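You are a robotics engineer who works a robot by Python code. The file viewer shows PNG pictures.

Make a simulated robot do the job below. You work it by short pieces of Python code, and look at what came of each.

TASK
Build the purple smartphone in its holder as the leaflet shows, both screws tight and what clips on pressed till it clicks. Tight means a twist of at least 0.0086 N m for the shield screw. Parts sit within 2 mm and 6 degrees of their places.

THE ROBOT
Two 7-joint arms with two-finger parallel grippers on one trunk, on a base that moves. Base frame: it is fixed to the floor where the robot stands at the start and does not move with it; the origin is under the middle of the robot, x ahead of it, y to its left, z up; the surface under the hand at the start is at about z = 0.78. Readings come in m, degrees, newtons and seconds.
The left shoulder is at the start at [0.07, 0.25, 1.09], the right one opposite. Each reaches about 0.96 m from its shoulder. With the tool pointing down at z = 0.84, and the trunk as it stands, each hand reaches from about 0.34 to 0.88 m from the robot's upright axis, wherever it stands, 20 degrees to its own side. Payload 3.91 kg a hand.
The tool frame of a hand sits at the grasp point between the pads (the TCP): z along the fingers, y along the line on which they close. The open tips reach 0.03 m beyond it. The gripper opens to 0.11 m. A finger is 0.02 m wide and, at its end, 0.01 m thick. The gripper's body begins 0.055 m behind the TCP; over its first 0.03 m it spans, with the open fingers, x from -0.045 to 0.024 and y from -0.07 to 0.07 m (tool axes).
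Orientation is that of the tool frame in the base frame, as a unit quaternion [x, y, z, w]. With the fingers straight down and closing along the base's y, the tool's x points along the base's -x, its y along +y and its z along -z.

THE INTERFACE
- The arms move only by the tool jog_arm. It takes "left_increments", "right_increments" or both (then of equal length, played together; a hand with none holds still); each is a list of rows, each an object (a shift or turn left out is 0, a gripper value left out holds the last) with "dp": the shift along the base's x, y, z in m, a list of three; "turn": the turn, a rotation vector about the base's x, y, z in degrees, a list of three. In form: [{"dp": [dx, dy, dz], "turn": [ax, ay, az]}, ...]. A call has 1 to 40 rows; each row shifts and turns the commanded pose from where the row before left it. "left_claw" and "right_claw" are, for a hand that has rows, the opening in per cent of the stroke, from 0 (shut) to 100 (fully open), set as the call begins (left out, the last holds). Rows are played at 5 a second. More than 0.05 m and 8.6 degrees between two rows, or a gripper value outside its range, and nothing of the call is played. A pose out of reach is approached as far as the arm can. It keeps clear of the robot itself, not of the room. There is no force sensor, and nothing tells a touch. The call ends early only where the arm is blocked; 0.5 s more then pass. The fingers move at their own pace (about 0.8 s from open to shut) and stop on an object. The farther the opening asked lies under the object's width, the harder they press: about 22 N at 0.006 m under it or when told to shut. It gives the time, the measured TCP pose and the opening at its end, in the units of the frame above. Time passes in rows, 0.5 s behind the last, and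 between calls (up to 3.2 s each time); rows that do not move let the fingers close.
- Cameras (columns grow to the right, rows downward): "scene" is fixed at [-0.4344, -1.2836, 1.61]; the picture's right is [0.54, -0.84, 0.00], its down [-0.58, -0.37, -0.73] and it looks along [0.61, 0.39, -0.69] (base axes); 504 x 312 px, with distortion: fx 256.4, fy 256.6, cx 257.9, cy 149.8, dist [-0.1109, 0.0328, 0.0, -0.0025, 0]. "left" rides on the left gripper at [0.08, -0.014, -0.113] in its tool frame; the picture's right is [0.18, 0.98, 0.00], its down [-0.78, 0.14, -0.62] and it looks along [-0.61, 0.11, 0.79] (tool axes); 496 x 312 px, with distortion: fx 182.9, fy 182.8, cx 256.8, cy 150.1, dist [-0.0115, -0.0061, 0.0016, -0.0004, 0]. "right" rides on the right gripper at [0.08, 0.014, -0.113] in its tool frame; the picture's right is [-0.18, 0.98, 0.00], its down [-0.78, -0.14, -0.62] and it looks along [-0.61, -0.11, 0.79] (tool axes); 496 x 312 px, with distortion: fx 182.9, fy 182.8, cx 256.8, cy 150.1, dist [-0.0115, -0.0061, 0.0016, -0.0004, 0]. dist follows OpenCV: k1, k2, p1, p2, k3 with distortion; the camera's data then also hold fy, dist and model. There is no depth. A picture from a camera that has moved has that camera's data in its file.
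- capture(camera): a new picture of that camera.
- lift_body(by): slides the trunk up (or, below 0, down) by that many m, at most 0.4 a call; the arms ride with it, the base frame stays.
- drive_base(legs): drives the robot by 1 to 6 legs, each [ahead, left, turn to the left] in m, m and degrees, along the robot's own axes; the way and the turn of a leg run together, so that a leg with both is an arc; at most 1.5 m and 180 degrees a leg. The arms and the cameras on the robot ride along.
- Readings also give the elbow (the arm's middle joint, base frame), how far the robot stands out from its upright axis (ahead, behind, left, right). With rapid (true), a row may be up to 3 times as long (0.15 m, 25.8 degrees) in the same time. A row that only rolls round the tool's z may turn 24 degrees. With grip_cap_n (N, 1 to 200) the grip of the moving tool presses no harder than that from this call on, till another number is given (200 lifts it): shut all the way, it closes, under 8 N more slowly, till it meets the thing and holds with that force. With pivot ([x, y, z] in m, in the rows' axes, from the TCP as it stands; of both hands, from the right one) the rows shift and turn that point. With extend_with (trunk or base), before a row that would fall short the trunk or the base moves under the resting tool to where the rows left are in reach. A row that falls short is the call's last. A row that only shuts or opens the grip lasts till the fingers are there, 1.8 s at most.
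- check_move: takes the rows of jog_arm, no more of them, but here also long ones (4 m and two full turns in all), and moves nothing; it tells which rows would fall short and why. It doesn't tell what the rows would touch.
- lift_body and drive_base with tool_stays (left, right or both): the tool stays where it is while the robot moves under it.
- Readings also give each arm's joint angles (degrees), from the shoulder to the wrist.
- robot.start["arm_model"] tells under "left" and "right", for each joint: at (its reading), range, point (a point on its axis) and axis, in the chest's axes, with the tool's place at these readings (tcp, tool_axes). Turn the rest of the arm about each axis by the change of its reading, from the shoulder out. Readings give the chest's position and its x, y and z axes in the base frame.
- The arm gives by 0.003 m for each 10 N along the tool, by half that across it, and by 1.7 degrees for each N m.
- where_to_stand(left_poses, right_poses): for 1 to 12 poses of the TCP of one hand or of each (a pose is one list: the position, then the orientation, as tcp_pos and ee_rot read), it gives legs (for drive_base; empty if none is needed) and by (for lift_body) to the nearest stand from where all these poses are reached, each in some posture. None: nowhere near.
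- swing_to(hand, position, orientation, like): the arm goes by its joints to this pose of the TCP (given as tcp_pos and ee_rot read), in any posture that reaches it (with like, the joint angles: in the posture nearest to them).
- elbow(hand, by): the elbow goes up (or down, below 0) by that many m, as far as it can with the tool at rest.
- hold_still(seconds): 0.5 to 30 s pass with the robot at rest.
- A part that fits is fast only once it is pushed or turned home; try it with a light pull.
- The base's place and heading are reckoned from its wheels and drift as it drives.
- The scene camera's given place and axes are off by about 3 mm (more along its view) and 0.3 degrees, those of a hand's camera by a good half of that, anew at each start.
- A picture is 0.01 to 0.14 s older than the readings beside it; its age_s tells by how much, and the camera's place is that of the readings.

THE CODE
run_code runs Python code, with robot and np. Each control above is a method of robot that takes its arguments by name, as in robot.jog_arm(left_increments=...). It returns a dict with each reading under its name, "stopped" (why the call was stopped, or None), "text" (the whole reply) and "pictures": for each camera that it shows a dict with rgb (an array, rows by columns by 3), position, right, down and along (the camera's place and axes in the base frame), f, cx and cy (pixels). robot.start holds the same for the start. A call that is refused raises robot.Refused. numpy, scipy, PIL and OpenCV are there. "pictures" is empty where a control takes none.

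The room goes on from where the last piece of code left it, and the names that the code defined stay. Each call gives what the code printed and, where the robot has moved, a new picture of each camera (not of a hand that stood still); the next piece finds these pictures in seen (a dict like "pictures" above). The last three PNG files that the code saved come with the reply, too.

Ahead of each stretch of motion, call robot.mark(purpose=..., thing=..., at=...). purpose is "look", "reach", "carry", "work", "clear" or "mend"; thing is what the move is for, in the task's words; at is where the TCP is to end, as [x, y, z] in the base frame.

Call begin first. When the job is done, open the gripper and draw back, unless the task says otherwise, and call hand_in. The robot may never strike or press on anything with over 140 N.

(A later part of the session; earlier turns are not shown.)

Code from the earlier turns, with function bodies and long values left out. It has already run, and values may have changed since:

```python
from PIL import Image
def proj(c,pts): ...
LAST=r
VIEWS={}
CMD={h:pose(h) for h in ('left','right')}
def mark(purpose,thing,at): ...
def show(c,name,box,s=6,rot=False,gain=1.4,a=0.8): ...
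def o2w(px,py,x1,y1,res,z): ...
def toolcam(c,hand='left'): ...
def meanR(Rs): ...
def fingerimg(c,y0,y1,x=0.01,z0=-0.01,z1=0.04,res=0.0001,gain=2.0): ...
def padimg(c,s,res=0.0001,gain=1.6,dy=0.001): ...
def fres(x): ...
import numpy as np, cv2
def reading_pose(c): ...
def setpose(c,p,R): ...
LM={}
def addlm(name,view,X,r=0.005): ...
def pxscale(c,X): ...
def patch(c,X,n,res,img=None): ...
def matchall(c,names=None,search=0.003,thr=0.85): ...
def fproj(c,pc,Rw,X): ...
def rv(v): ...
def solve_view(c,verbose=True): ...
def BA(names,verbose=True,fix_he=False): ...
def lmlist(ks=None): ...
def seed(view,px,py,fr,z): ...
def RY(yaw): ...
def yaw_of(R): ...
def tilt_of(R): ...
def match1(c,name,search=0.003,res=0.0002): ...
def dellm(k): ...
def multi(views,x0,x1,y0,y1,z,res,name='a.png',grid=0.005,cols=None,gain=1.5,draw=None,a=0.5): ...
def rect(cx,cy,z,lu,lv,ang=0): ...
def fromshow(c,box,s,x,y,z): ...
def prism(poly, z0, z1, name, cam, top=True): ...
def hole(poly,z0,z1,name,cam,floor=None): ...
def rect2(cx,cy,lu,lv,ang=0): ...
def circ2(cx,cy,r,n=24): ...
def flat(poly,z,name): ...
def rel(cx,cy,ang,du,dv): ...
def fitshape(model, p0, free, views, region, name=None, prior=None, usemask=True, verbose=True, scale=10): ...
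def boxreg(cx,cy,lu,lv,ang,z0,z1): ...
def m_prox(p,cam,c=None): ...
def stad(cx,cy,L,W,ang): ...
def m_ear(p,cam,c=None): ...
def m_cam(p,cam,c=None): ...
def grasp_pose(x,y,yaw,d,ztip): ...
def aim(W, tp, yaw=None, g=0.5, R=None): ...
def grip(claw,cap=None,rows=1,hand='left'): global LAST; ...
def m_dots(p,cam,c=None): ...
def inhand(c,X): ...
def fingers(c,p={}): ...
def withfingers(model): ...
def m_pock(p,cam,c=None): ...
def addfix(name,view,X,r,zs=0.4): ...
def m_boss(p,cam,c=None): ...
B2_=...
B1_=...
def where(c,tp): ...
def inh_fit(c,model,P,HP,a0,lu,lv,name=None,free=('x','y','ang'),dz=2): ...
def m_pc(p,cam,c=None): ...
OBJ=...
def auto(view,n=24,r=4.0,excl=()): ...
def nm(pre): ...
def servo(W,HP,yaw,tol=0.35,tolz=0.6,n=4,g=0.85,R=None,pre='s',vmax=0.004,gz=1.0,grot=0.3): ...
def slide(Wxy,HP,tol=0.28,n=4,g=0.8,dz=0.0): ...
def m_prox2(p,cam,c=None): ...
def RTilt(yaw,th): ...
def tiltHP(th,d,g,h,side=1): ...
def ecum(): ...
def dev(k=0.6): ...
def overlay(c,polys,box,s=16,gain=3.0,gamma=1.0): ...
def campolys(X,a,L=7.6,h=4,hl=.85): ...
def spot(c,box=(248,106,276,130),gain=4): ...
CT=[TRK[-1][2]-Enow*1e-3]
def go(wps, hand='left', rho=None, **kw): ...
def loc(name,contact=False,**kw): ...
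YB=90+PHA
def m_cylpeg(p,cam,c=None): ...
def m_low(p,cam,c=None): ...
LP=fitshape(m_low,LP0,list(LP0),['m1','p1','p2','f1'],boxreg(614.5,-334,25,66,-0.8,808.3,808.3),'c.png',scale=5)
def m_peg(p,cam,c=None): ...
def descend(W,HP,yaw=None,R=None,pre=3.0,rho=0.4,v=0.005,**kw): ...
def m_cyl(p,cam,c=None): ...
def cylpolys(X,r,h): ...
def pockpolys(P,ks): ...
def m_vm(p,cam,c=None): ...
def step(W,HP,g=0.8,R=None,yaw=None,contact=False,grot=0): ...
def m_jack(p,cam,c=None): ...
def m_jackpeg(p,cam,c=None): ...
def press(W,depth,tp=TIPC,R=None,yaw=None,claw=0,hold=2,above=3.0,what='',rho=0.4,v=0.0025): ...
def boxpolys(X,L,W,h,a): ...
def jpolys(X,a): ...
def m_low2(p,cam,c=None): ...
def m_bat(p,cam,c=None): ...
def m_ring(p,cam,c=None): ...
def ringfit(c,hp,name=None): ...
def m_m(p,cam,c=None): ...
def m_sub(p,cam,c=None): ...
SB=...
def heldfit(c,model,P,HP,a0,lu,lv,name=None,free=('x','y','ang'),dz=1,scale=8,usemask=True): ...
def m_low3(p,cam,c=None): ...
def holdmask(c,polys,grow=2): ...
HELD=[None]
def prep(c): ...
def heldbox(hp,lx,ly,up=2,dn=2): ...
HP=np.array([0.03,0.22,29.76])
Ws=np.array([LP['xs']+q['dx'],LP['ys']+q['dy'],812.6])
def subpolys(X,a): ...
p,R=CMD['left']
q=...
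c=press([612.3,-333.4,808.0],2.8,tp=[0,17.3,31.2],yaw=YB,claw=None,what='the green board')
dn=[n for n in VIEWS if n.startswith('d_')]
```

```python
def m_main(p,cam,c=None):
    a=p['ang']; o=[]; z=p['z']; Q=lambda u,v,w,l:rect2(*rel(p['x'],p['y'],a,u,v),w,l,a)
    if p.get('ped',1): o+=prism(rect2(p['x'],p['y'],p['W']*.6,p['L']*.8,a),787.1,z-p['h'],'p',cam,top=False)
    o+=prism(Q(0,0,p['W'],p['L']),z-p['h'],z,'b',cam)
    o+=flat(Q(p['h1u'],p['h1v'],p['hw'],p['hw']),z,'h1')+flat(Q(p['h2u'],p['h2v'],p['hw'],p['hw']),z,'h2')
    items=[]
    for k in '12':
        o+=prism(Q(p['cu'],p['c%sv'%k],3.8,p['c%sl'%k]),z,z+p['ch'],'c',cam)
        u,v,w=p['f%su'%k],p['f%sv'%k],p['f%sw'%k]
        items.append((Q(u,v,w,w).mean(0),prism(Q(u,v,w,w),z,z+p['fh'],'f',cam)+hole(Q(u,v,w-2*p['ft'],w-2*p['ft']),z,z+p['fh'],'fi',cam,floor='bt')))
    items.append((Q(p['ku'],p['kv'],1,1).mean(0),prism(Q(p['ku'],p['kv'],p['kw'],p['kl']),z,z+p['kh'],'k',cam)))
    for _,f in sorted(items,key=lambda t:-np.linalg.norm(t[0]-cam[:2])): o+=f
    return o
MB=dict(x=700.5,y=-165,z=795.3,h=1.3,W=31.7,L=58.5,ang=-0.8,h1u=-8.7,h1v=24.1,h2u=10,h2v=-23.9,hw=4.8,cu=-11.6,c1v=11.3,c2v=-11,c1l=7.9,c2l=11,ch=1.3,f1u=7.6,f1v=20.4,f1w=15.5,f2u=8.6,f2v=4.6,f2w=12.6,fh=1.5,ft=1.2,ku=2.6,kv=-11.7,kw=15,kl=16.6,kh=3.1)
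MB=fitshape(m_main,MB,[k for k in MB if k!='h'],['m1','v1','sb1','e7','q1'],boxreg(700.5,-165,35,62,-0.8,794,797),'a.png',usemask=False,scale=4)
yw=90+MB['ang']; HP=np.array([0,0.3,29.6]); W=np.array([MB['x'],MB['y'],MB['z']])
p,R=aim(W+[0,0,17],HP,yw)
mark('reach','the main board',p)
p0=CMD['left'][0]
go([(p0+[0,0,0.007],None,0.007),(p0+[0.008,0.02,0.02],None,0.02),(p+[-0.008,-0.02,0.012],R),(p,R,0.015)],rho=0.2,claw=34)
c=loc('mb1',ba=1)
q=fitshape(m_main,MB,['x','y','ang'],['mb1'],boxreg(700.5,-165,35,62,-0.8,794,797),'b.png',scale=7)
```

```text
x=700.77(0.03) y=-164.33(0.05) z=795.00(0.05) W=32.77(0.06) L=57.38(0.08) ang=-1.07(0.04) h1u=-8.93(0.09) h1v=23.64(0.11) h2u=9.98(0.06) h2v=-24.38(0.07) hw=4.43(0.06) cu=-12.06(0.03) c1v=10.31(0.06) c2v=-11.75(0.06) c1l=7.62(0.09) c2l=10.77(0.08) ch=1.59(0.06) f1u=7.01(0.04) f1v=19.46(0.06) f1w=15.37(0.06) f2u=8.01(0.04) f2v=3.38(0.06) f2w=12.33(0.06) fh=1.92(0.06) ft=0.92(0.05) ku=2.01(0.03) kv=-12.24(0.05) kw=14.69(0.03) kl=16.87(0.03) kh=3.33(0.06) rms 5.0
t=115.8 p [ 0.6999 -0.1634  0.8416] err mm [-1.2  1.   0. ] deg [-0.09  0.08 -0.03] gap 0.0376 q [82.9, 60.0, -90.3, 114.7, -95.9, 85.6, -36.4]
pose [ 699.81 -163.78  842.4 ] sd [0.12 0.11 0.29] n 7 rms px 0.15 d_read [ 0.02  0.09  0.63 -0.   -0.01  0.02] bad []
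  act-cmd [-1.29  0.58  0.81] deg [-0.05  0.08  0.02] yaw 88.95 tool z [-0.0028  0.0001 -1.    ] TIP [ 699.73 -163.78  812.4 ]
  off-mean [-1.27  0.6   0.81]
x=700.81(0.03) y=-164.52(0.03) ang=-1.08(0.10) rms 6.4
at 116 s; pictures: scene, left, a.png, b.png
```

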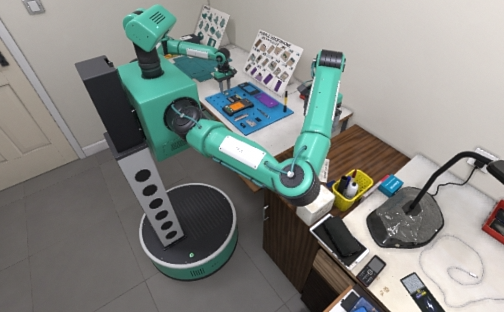

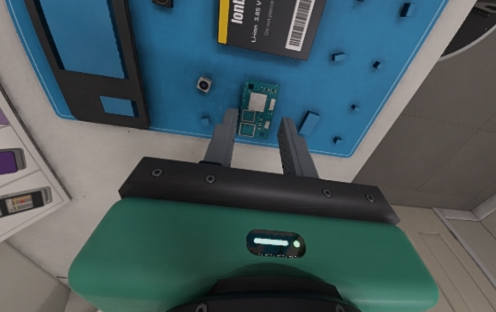

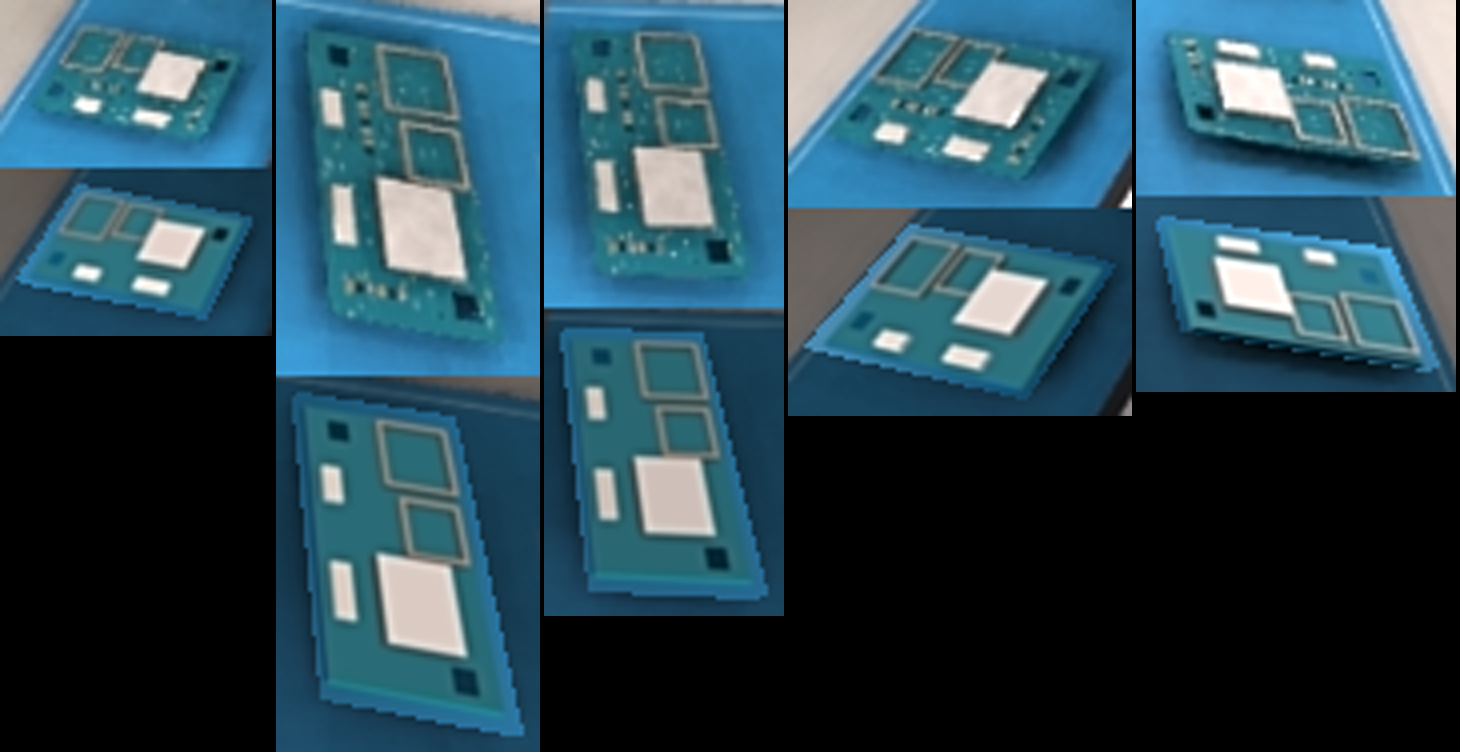

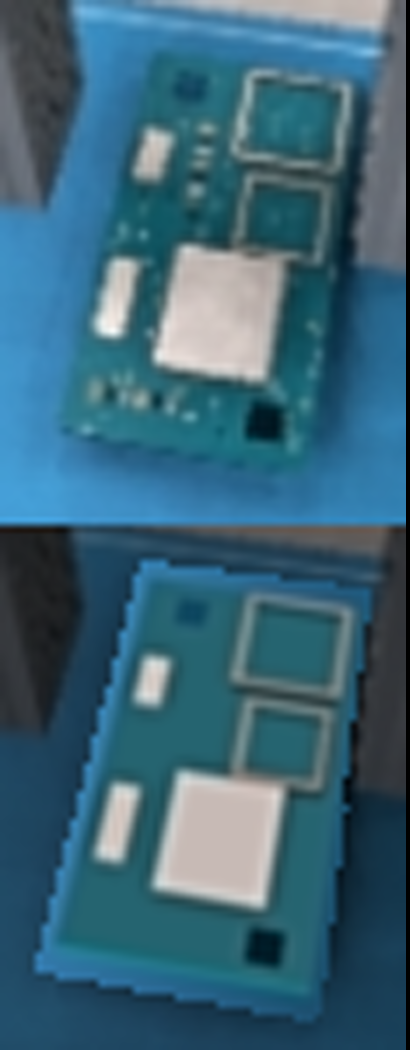

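```python
OBJ.pop('sub'); 
auto('mb1',excl=('main',))
for k in ['chip','mc1','mc2']: LM[k]['on']=False
HP=np.array([0,0.3,29.85]); W=np.array([q['x']-0.3,q['y']-0.4,MB['z']])
c=descend(W,HP,yw)
q=fitshape(m_main,MB,['x','y','ang'],[c],boxreg(700.5,-165,30,56,-0.8,795,796),'b.png',scale=7)
print(inhand(c,[q['x'],q['y'],q['z']]))
```

```text
auto {'batt': 5, 'camS': 1, 'mid': 5}
pose [ 701.4  -165.2   825.05] sd [0.07 0.06 0.15] n 15 rms px 0.09 d_read [ 0.56  0.38 -0.26  0.01 -0.04  0.02] bad []
  act-cmd [ 0.55 -0.28  0.2 ] deg [-0.18 -0.21  0.03] yaw 88.97 tool z [ 0.0023 -0.0031 -1.    ] TIP [ 701.47 -165.3   795.05]
  off-mean [ 0.13 -0.14  0.53]
   -> point [ 701.17 -165.29  795.2 ] err [ 0.66 -0.37  0.2 ] in tool [ 0.36 -0.67 -0.2 ] gap 0.0376
x=700.92(0.03) y=-164.48(0.03) ang=-1.12(0.10) rms 6.0
[-0.80617874  0.56363533 30.04991613]
at 117 s; pictures: scene, left, b.png
```

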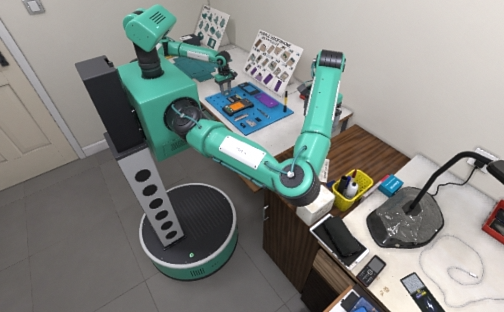

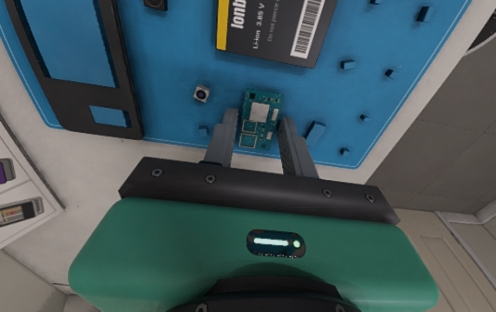

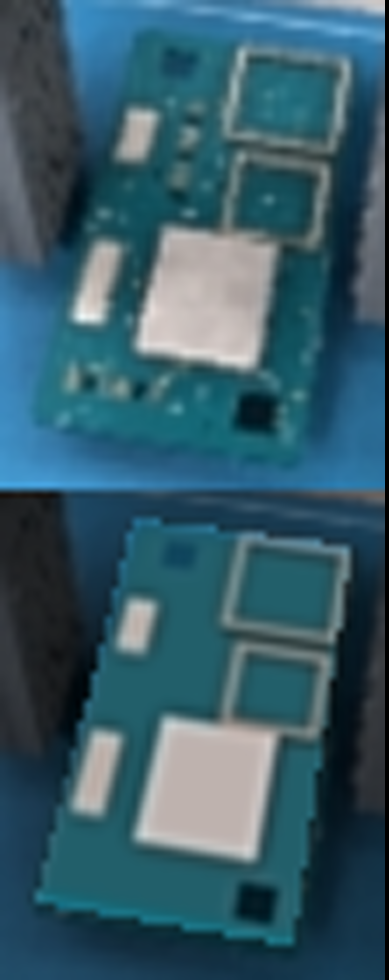

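```python
W=np.array([q['x'],q['y'],q['z']]); pre=inhand(c,W)
grip(0,7)
c=loc('mb3'); post=inhand(c,W); print(pre,post)
HP=np.array([post[0],0.3,(pre[2]+post[2])/2])
HP,da=heldfit(c,m_main,MB,HP,-90,28,54,'b.png',scale=6)
HELD[0]=heldbox(HP,60,33,4,2)
MID=np.array([(B1_['x']+B2_['x'])/2,(B1_['y']+B2_['y'])/2])
p,R=aim([MID[0]-0.5,MID[1]+0.4,826],HP,90-1.2)
mark('carry','the main board',p)
p0=CMD['left'][0]
go([(p0+[0,0,0.01],None,0.005),(p0+[0.002,-0.02,0.034],None,0.02),(p+[0,0.02,0.004],R),(p,R,0.012)],rho=0.2)
c=loc('mb4',ba=1,search=0.004)
h,da=heldfit(c,m_main,MB,HP,-90,28,54,'c.png',scale=6,usemask=False)
print(where(c,h))
show(c,'a.png',(180,40,340,160),9,True,gain=1.6)
```

```text
t=117.8 gap 0.0318 None
pose [ 701.47 -164.56  824.96] sd [0.07 0.06 0.15] n 15 rms px 0.09 d_read [ 0.36 -0.12 -0.7   0.01 -0.02  0.07] bad []
  act-cmd [ 0.07  0.64 -0.09] deg [0.05 0.14 0.02] yaw 88.99 tool z [-0.0002 -0.0022 -1.    ] TIP [ 701.46 -164.63  794.96]
  off-mean [0.08 0.58 0.37]
[-0.80617874  0.56363533 30.04991613] [-0.14045512  0.54575232 29.96532586]
x=701.22(0.04) y=-164.51(0.04) ang=-1.04(0.12) rms 6.9
  in hand [-0.11  0.25 30.01] dang -0.03
t=120.6 p [ 0.7185 -0.3326  0.8595] err mm [-0.9  2.3  3.5] deg [-0.1  -0.03  0.01] gap 0.0317 q [84.3, 36.9, -89.1, 109.2, -95.3, 88.9, -18.9]
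pose [ 719.22 -333.51  859.83] sd [0.13 0.13 0.26] n 11 rms px 0.28 d_read [ 0.38 -0.84 -0.27 -0.    0.01 -0.04] bad [('cornBR', [0.1, 0.8])]
  act-cmd [-0.12  1.39  3.83] deg [-0.07 -0.02  0.01] yaw 88.90 tool z [ 0.0003 -0.0024 -1.    ] TIP [ 719.23 -333.58  829.83]
  off-mean [-0.11  1.5   3.88]
x=719.10(0.04) y=-333.37(0.04) ang=-1.21(0.13) rms 7.3
  in hand [-0.22  0.14 30.01] dang -0.11
[ 719.09894711 -333.36540802  829.82559687]
at 121 s; pictures: scene, left, b.png, c.png, a.png
```

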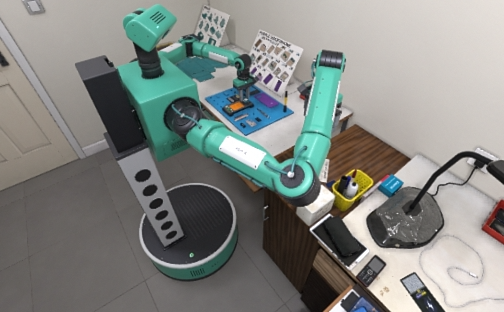

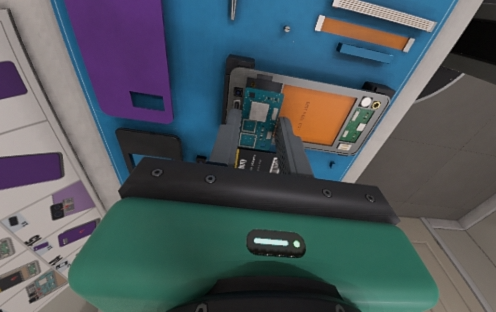

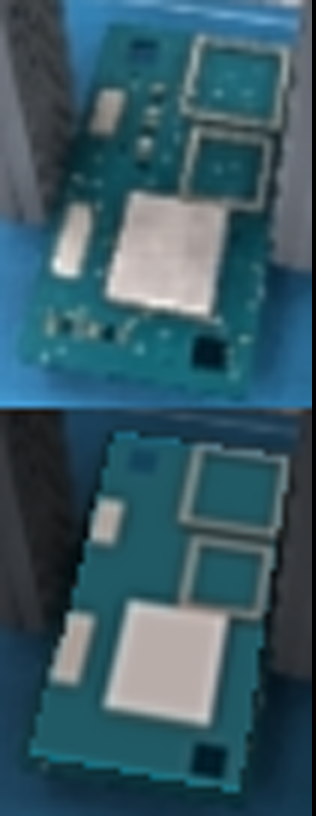

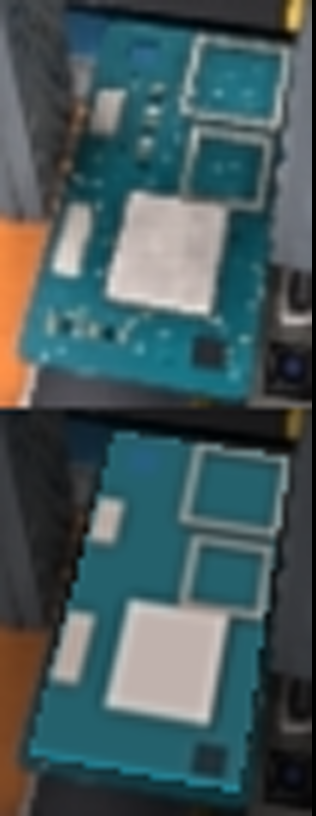

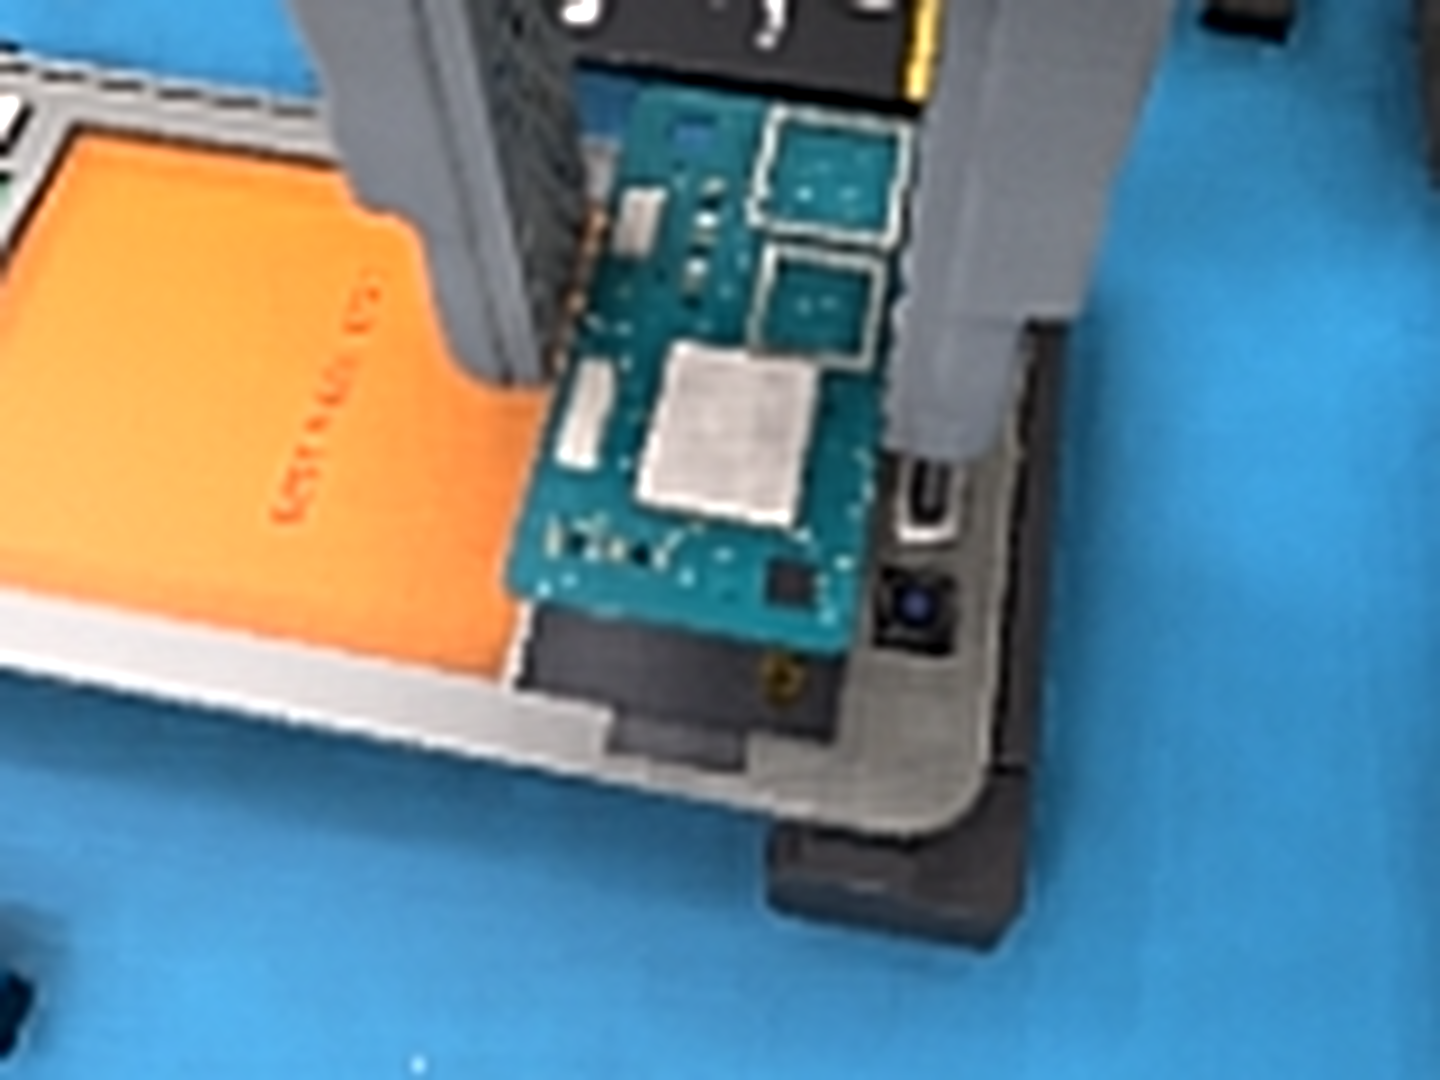

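```python
import inspect
c=VIEWS['mb4']
print(c['p'],yaw_of(c['R']),c['gap'],CT[0], LAST['left_tcp_pos'] if 'left_tcp_pos' in LAST else list(LAST.keys()))
show(c,'a.png',(120,30,400,260),s=5,rot=True)
print(B1_,B2_,globals().get('HP'),globals().get('MID'))
print({k:v for k,v in LAST.items() if k not in('pictures','text')})
lmlist()
```

```text
[ 0.71922271 -0.33351379  0.85983354] 88.9013858650444 0.0317 [ 0.72020565 -0.33882538  0.85625394] [0.5614, -0.5583, 0.8595]
{'x': np.float64(710.4790483015407), 'y': np.float64(-311.06209303989675), 'z': np.float64(810.8100641849262), 'h': np.float64(4.339885553967744), 'r': np.float64(2.153046511547342), 'r1': np.float64(0.9962101247225058)} {'x': np.float64(728.7238363725185), 'y': np.float64(-359.37096815181883), 'z': np.float64(810.5226734301694), 'h': np.float64(5.335885358174352), 'r': np.float64(2.0601073808412425), 'r1': np.float64(1.1725740400242144)} [-0.11118734  0.24598129 30.00767983] [ 719.60144234 -335.2165306 ]
{'stopped': None, 'clock': 120.6, 'left_tcp_pos': [0.5614, -0.5583, 0.8595], 'left_ee_rot': [-0.566, 0.825, -0.001, -0.001], 'left_finger_gap': 0.0317, 'left_joint angles': [84.3, 36.9, -89.1, 109.2, -95.3, 88.9, -18.9], 'left_elbow': [0.5516, -0.1864, 1.0588], 'right_tcp_pos': [0.267, -1.0832, 1.0993], 'right_ee_rot': [0.172, 0.985, 0.001, -0.001], 'right_finger_gap': 0.1099, 'right_joint angles': [115.6, 80.4, -86.3, 111.7, -74.3, 114.9, -145.1], 'right_elbow': [-0.0662, -1.1496, 1.1317], "left joints allow a turn about the tool's z of": [150.0, -190.0], 'trunk travel left (down, up)': [-0.525, 0.415], 'robot x, y, heading': [0.0161, -0.4976, -19.6], 'stands out': [0.591, 0.29, 0.541, 0.714], 'chest position': [0.0176, -0.5002, 1.091], 'chest axes': [[0.9407, -0.3392, -0.0033], [0.3392, 0.9407, 0.001], [0.0027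, -0.0021, 1.0]]}
lcdL [ 672.76 -323.74  805.68] 10 0.29 | lcdR [ 672.75 -344.21  805.61] 11 0.24 | bar1 [ 682.37 -228.54  798.55] 12 0.22 | bar2 [ 682.18 -266.5   798.56] 13 0.21 | btxt [ 712.7  -263.12  798.65] 12 0.21 | flexO [ 679.73 -413.36  789.85] 13 0.2 | flexW [ 674.07 -429.41  796.4 ] 11 0.21 | notchR [ 713.16 -367.06  808.27] 11 0.25 | logo [ 841.04 -423.08  800.19] 4 0.43 | camL [ 780.89 -243.11  793.64] 11 0.25 | shlab [ 638.42 -506.4   792.03] 1 9.92 | shh1 [ 634.55 -470.04  796.72] 5 0.25 | deco1 [ 690.44 -487.71  791.99] 1 9.72 | deco2 [ 690.48 -504.65  791.91] 1 9.76 | scrA [ 820.22 -458.63  784.53] 3 2.18 | scrB [ 739.02 -481.67  787.48] 10 0.24 | scrC [ 670.38 -460.31  787.19] 7 0.25 | scrD [ 680.82 -469.57  787.52] 7 0.25 | scr1 [ 706.35 -404.76  797.18] 9 0.29 | scr2 [ 706.14 -437.27  797.45] 3 0.43 | boss2q [ 728.51 -359.49  810.59] 8 0.2 | pcq [ 741.1  -352.26  808.21] 9 0.18 | ionq [ 725.21 -258.29  798.64] 9 0.19 | ionq2 [ 725.16 -238.18  798.6 ] 9 0.19 | cornq [ 746.71 -368.27  809.37] 7 0.19 | boss2 [ 728.44 -359.57  810.49] 5 0.29 | boss1 [ 710.18 -311.23  810.74] 4 0.3 | proxq [ 741.8  -320.61  809.18] 4 0.33 | earq [ 741.35 -335.63  808.87] 6 0.27 | proxe [ 741.55 -320.41  808.92] 8 0.22 | earf [ 741.52 -335.58  809.  ] 1 0.4 | proxf [ 741.67 -320.6   808.99] 5 0.22 | boss1f [ 710.3  -310.88  810.66] 3 0.23 | peg1 [ 605.36 -183.5   794.01] 3 0.36 | ped1 [ 608.73 -398.86  793.95] 3 0.39 | ped2 [ 655.86 -399.24  794.38] 4 0.35 | cornBR [ 599.72 -367.52  809.05] 5 0.31 | vibj [ 618.61 -360.53  808.66] 3 0.32 | jackp [ 615.55 -307.8   810.35] 2 0.37 | vibm [ 618.82 -361.51  808.4 ] 1 0.4 | cornm [ 599.43 -366.03  809.3 ] 2 0.39 | peg1b [ 605.28 -183.21  793.84] 2 0.37 | micsb [ 607.01 -359.51  808.92] 2 0.32 | vibsb [ 618.42 -361.11  808.52] 2 0.34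 | Abatt1 [ 729.51 -235.86  798.6 ] None 0 | Abatt2 [ 687.22 -225.41  798.6 ] None 0 | Abatt3 [ 677.5  -224.93  798.6 ] None 0 | Abatt4 [ 724.47 -241.93  798.6 ] None 0 | Abatt5 [ 735.06 -221.05  798.6 ] None 0 | AcamS1 [ 752.77 -186.45  799.  ] None 0 | Amid1 [ 819.32 -146.72  799.5 ] None 0 | Amid2 [ 818.26 -181.7   799.5 ] None 0 | Amid3 [ 842.1  -160.43  799.5 ] None 0 | Amid4 [ 817.84 -160.18  799.5 ] None 0 | Amid5 [ 863.25 -181.98  799.5 ] None 0 |
at 121 s; pictures: a.png
```

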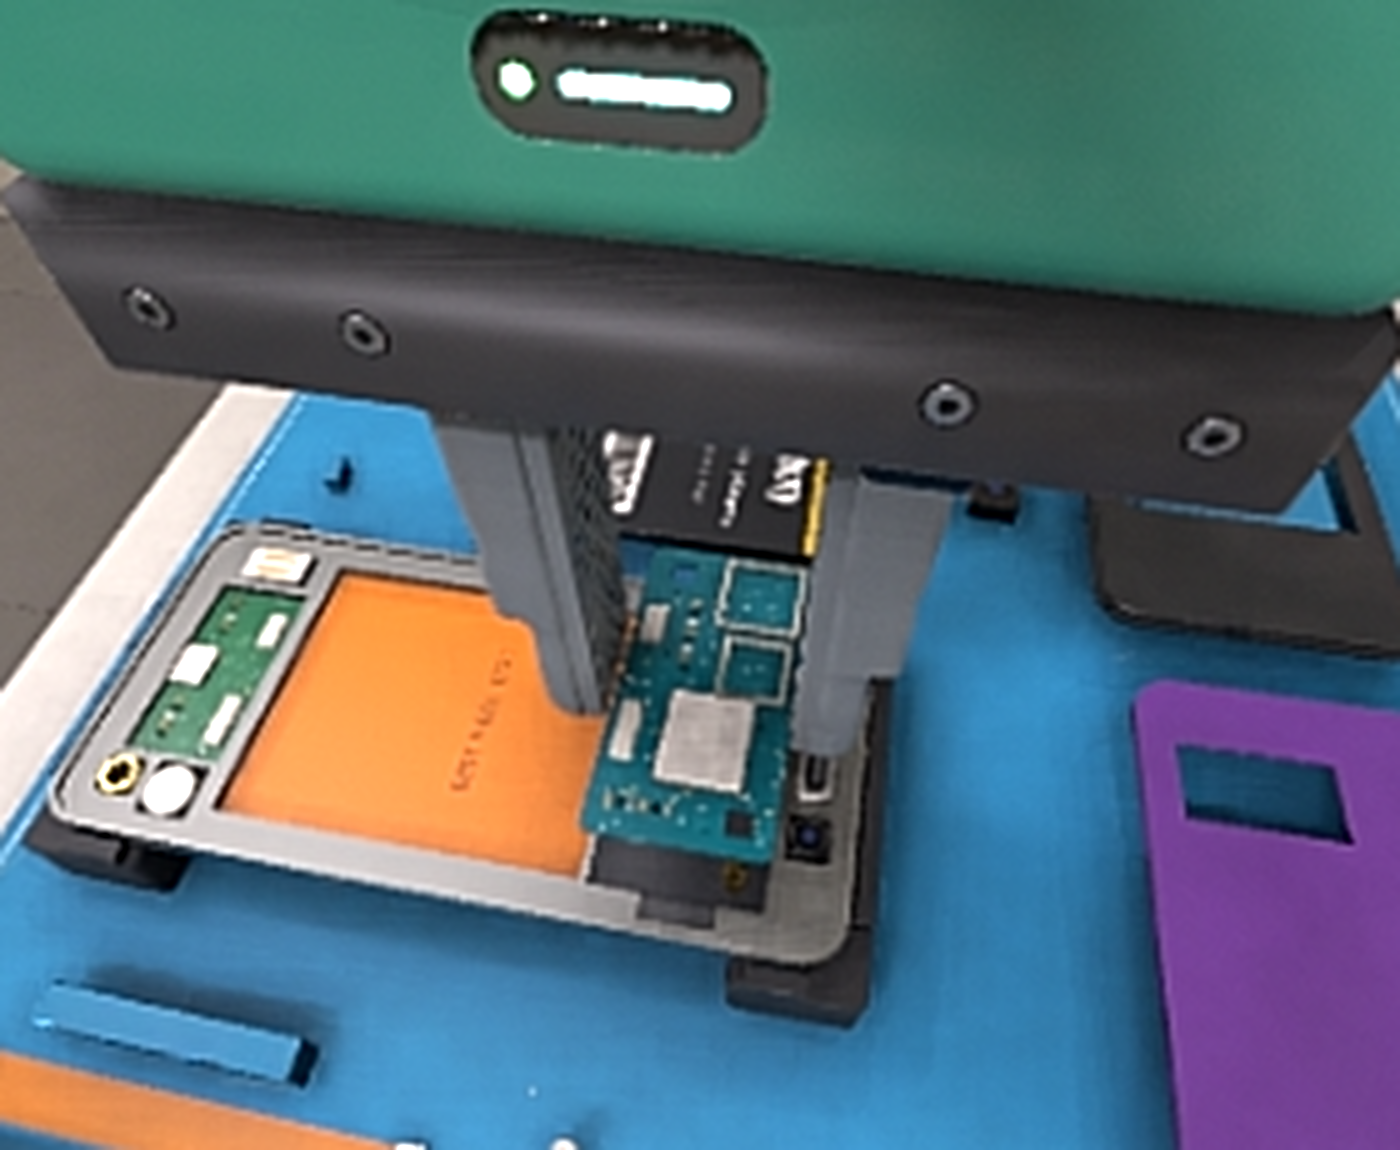

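```python
c=VIEWS['mb4']
q=fitshape(m_boss,dict(B2_)|dict(z=810.6,h=5.1,r=2.08,r1=1.05),['x','y'],[c],boxreg(B2_['x'],B2_['y'],7,7,0,806,810.6),'a.png',usemask=False,scale=24)
print(q)
X=where(c,HP); a=yaw_of(c['R'])-90-0.1
polys=[]
for k in '12':
    h=rel(X[0],X[1],a,MB['h%su'%k],MB['h%sv'%k]); print('hole',k,np.round(h,2))
    polys.append((np.c_[rect2(*h,4.6,4.6,a),np.full(4,X[2])],(255,0,0)))
polys.append((np.c_[rect2(X[0],X[1],31.7,58.5,a),np.full(4,X[2])],(255,255,0)))
polys+=cylpolys([q['x'],q['y'],810.6],2.08,5)
uv=proj(c,X*1e-3); print(uv)
Image.fromarray(overlay(c,polys,(int(uv[0])-35,int(uv[1])-50,int(uv[0])+35,int(uv[1])+40),s=14,gain=1.8)).save('b.png')
```

```text
x=728.75(0.25) y=-359.79(0.29) rms 4.5
{'x': np.float64(728.7549095561521), 'y': np.float64(-359.79466916248305), 'z': 810.6, 'h': 5.1, 'r': 2.08, 'r1': 1.05}
hole 1 [ 710.56 -309.64]
hole 2 [ 728.45 -358.05]
[258.17488379 122.40956913]
at 121 s; pictures: a.png, b.png
```

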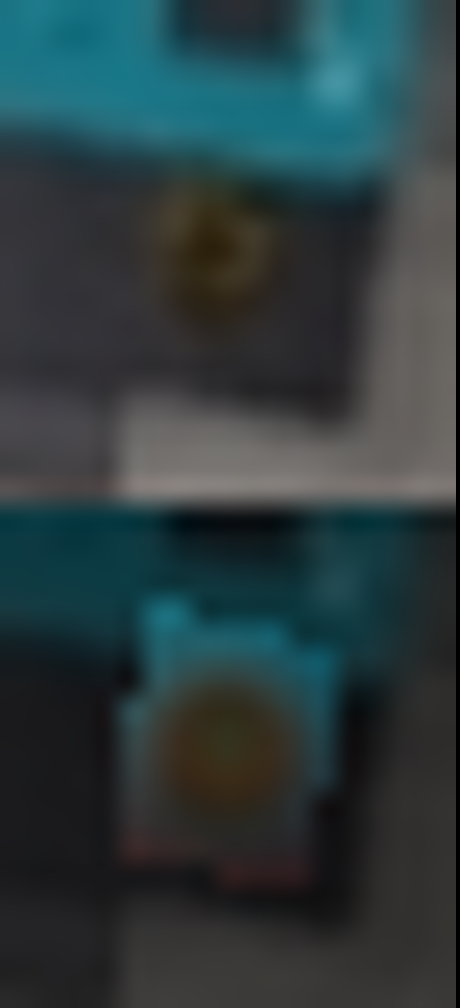

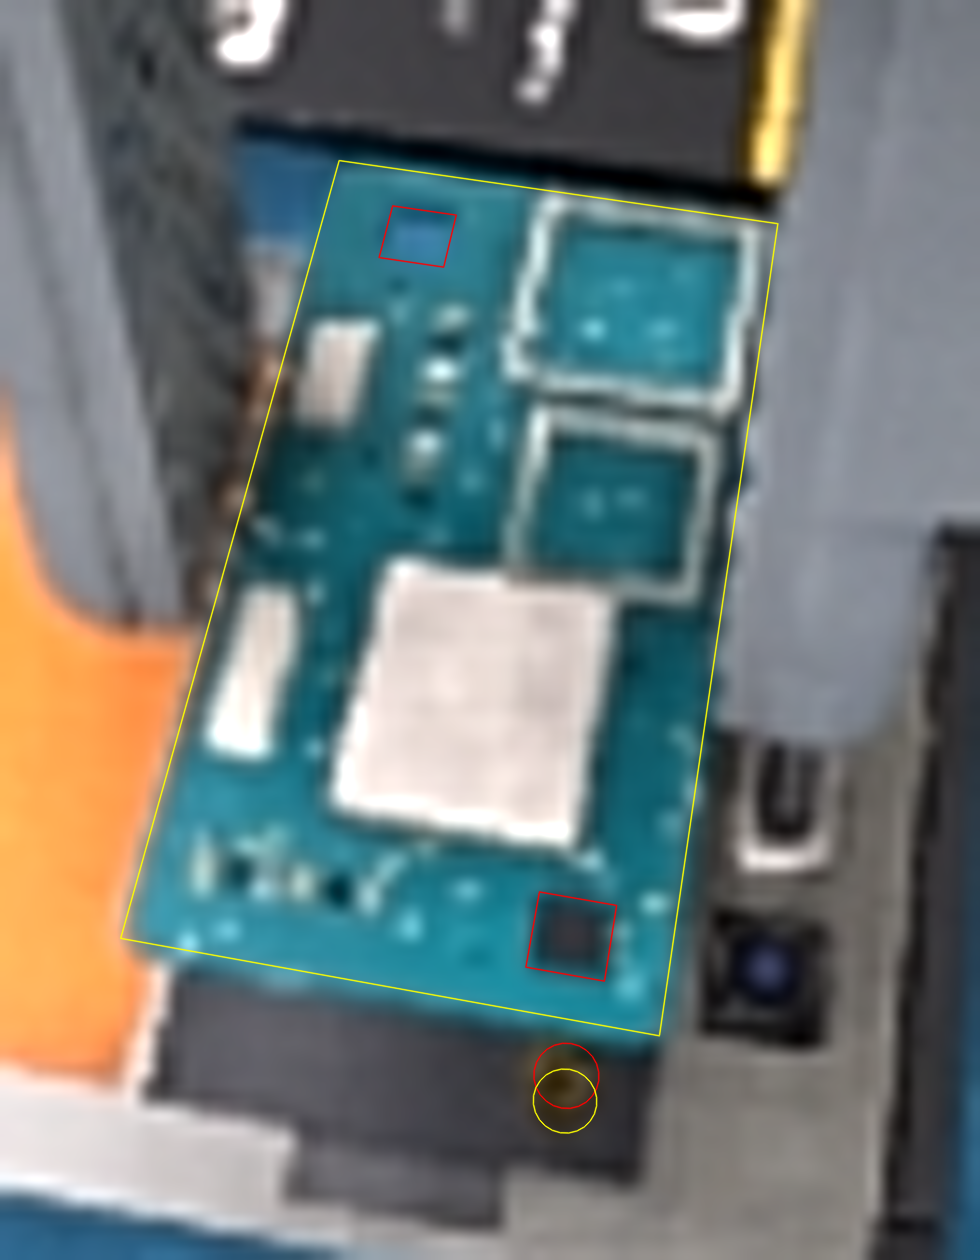

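```python
auto('mb4',excl=('main','camS','mid'))
OBJ.pop('main',None)
TM=np.array([719.05,-334.95])
mark('carry','main board',aim([*TM,810.2],HP,89.1)[0])
c=descend([*TM,815.0],HP,89.1,rho=None)
def mbover(c,name='b.png'):
    X=where(c,HP); a=yaw_of(c['R'])-90-0.1; polys=[]
    for k in '12':
        h=rel(X[0],X[1],a,MB['h%su'%k],MB['h%sv'%k]); print('hole',k,np.round(h,2))
        polys.append((np.c_[rect2(*h,4.6,4.6,a),np.full(4,X[2])],(255,0,0)))
    for B in (B1_,B2_): polys+=cylpolys([B['x'],B['y'],810.6],2.08,5)[:1]
    uv=proj(c,X*1e-3); box=(int(uv[0])-35,int(uv[1])-50,int(uv[0])+35,int(uv[1])+40)
    Image.fromarray(np.hstack([overlay(c,polys,box,s=12,gain=1.8),overlay(c,[],box,s=12,gain=2.2)])).save(name)
mbover(c); print(yaw_of(c['R']), LAST['chest position'])
```

```text
auto {'flexO': 3, 'phone': 10, 'flexW': 5, 'cover': 4}
pose [ 719.6  -336.22  842.87] sd [0.1  0.09 0.11] n 30 rms px 0.40 d_read [ 0.95  0.05 -0.72  0.01 -0.02 -0.1 ] bad [('ped1', [-0.9, -0.3]), ('ped2', [-0.8, -0.0]), ('cornBR', [0.7, 1.3]), ('jackp', [0.8, -0.1]), ('Aphone10', [0.5, 0.9]), ('AflexW2', [-1.2, -0.5]), ('AflexW4', [0.9, 0.2])]
  act-cmd [ 0.31 -1.19 -2.14] deg [-0.   -0.03 -0.13] yaw 88.87 tool z [ 0.0007 -0.0012 -1.    ] TIP [ 719.62 -336.25  812.87]
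  off-mean [0.2  0.32 1.74]
   -> point [ 719.37 -336.14  812.86] err [ 0.32 -1.19 -2.14] in tool [ 1.18 -0.35  2.14] gap 0.0317
hole 1 [ 710.95 -312.31]
hole 2 [ 728.83 -360.72]
88.87482178800813 [0.0181, -0.4999, 1.0919]
at 122 s; pictures: scene, left, b.png
```

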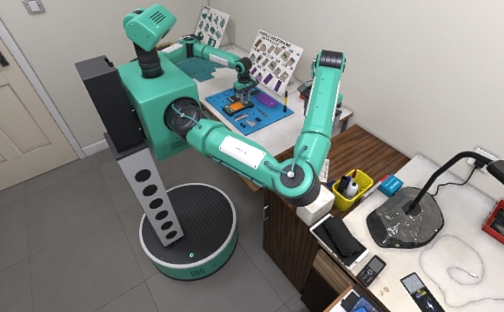

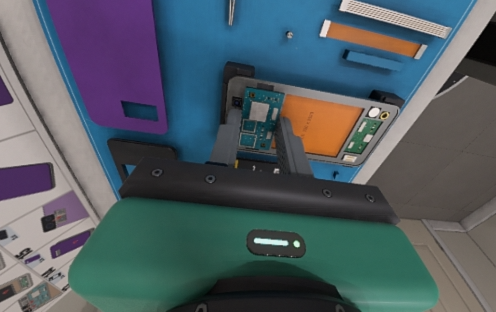

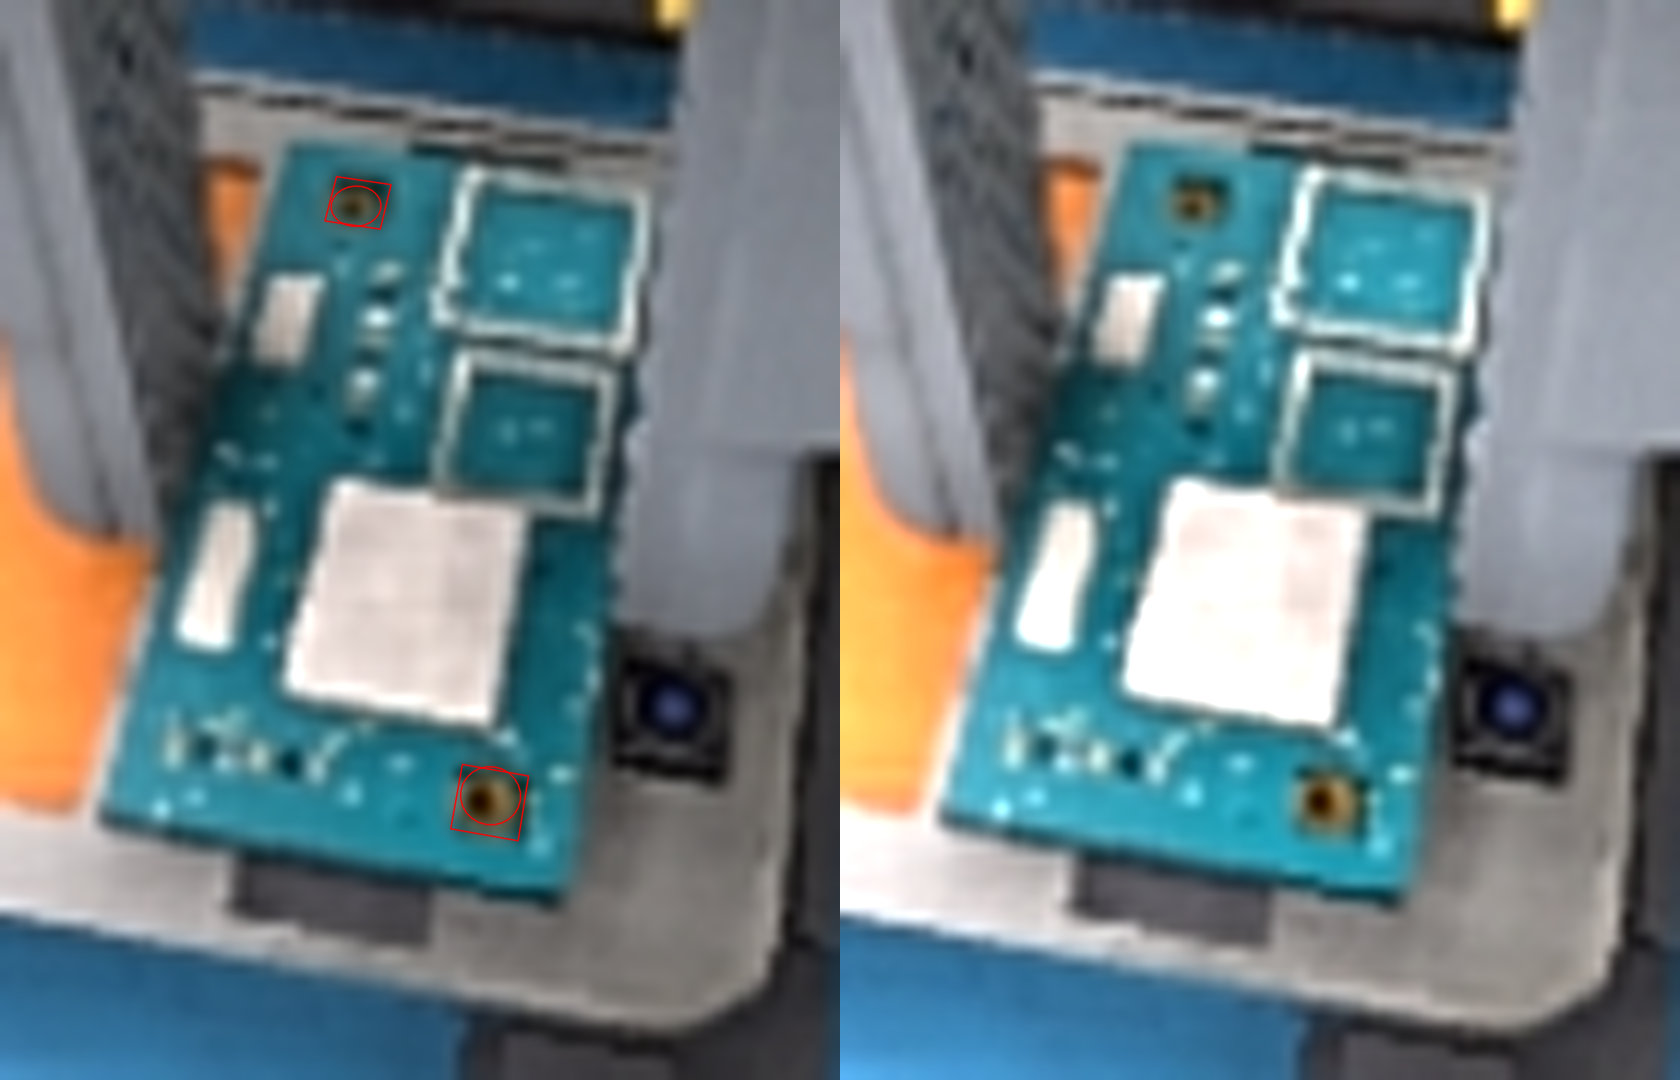

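```python
TM=np.array([718.95,-334.95])
c=slide(TM,HP,tol=0.25,n=3,dz=-0.3)
mbover(c)
```

```text
pose [ 719.12 -335.89  841.84] sd [0.11 0.09 0.11] n 30 rms px 0.37 d_read [ 0.69 -0.17  0.21  0.04 -0.09 -0.08] bad [('ped1', [-1.3, -0.5]), ('ped2', [-0.8, -0.1]), ('cornBR', [0.4, 1.1]), ('Aphone10', [0.5, 0.9]), ('AflexW2', [-0.8, -0.4]), ('AflexW3', [0.7, 0.0])]
  act-cmd [-0.14 -0.62 -0.73] deg [-0.   -0.01 -0.03] yaw 88.84 tool z [ 0.0008 -0.0013 -1.    ] TIP [ 719.14 -335.93  811.84]
  off-mean [ 0.06 -0.31  1.  ]
   -> point [ 718.9  -335.81  811.83] err [-0.05 -0.86] gap 0.0317
pose [ 719.11 -335.89  841.84] sd [0.1  0.09 0.11] n 30 rms px 0.36 d_read [ 0.69 -0.17  0.22  0.05 -0.08 -0.08] bad [('ped1', [-1.2, -0.4]), ('ped2', [-0.8, -0.1]), ('cornBR', [0.3, 1.1]), ('Aphone10', [0.5, 0.9]), ('AflexW2', [-0.8, -0.4]), ('AflexW3', [0.7, 0.0])]
  act-cmd [-0.05 -0.69  0.  ] deg [0.   0.01 0.  ] yaw 88.84 tool z [ 0.0007 -0.0012 -1.    ] TIP [ 719.13 -335.93  811.84]
  off-mean [-0.03 -1.    0.83]
   -> point [ 718.88 -335.82  811.84] err [-0.07 -0.87] gap 0.0317
pose [ 719.02 -334.61  841.98] sd [0.1  0.09 0.11] n 31 rms px 0.37 d_read [ 0.33 -0.34 -0.11  0.02 -0.08 -0.04] bad [('cornBR', [0.4, 1.2]), ('jackp', [0.7, -0.1]), ('Aphone10', [0.5, 0.9]), ('AflexW3', [-0.7, -0.2]), ('AflexW5', [-1.3, -0.2])]
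  act-cmd [-0.14  0.6   0.14] deg [-0.    0.02  0.03] yaw 88.87 tool z [ 0.0004 -0.0012 -1.    ] TIP [ 719.03 -334.64  811.98]
  off-mean [-0.17 -0.22  0.83]
   -> point [ 718.79 -334.53  811.98] err [-0.16  0.42] gap 0.0317
hole 1 [ 710.37 -310.7 ]
hole 2 [ 728.24 -359.11]
at 123 s; pictures: scene, b.png
```

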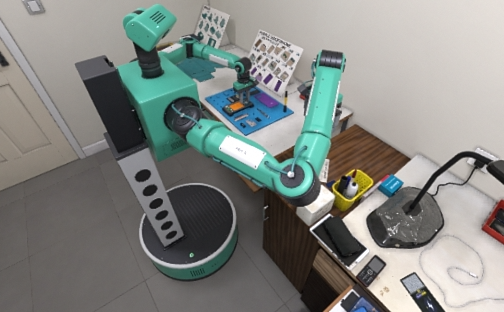

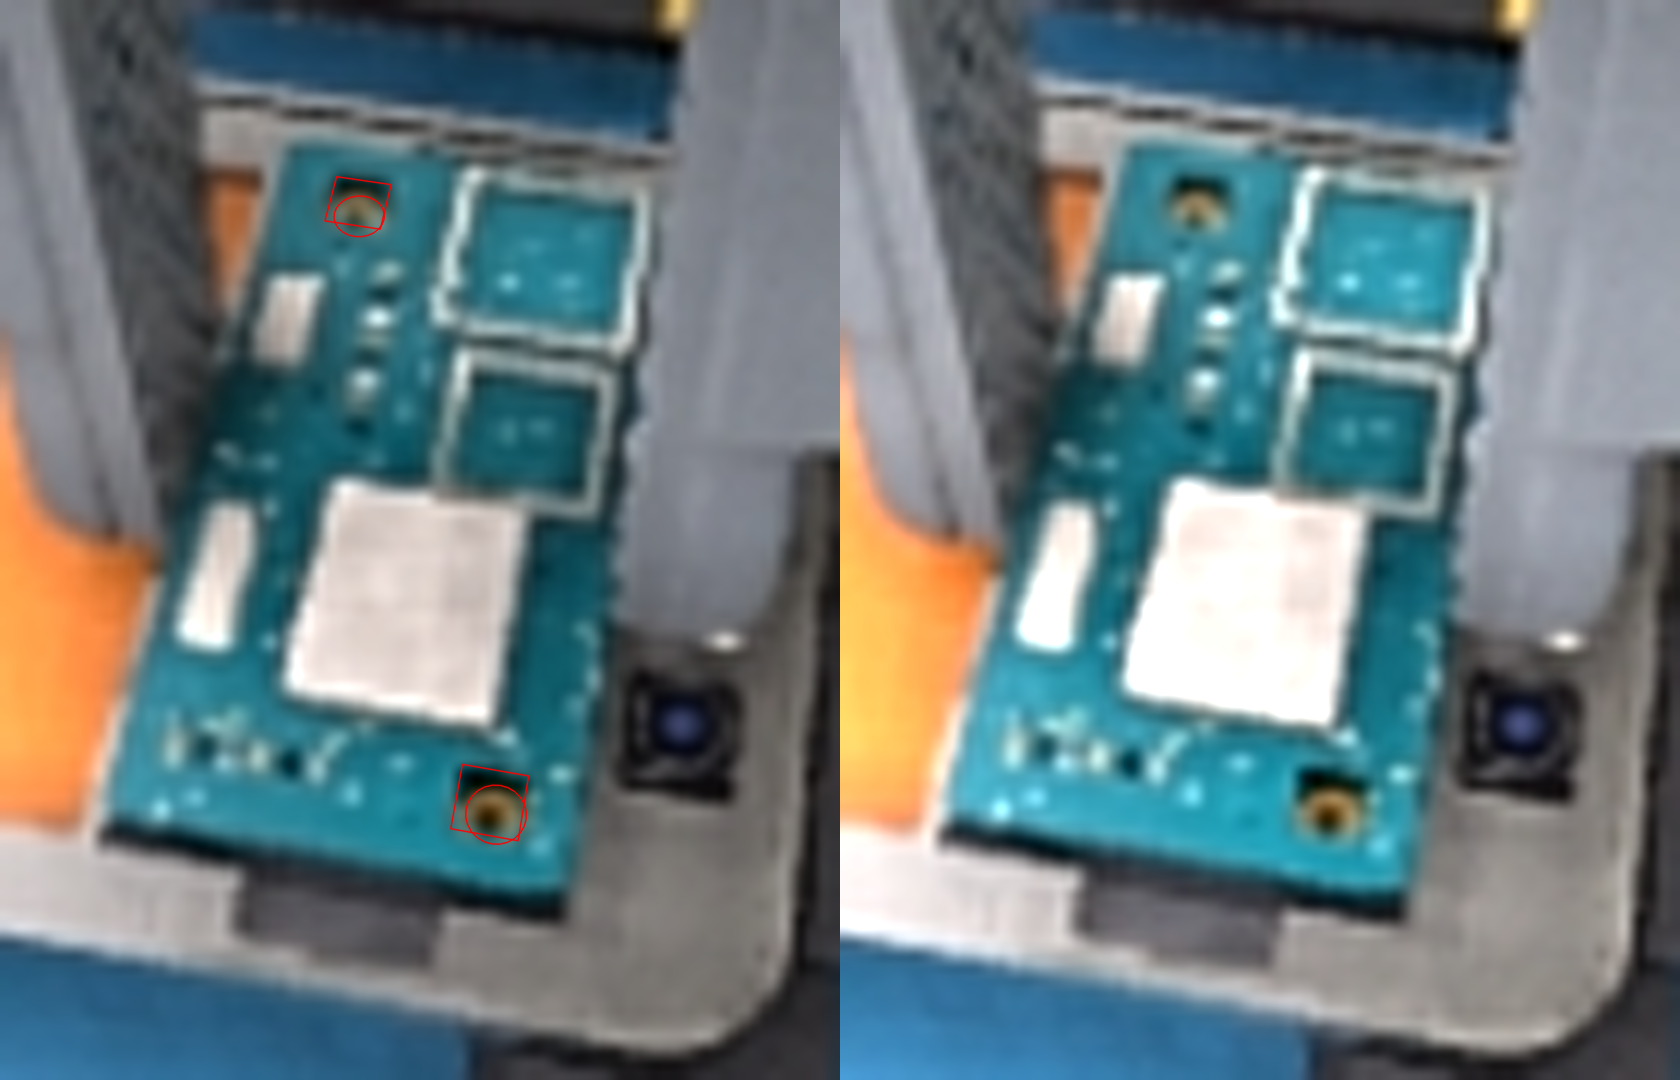

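```python
c=step([*TM,809.8],HP,g=0.9,contact=True)
mbover(c)
```

```text
pose [ 719.12 -334.81  840.46] sd [0.1  0.09 0.11] n 30 rms px 0.32 d_read [ 0.75  0.03  0.3  -0.03 -0.06 -0.15] bad [('ped2', [-0.9, -0.2]), ('cornBR', [0.4, 1.0]), ('Aphone10', [0.5, 0.7]), ('AflexW3', [0.9, 0.2])]
  act-cmd [-0.04  0.17  0.65] deg [-0.02 -0.03 -0.04] yaw 88.83 tool z [ 0.0009 -0.0016 -1.    ] TIP [ 719.15 -334.86  810.46]
  off-mean [-0.19 -0.05  1.31]
   -> point [ 718.91 -334.74  810.45] err [-0.04  0.21  0.65] gap 0.0317
hole 1 [ 710.5  -310.91]
hole 2 [ 728.34 -359.34]
at 124 s; pictures: scene, b.png
```

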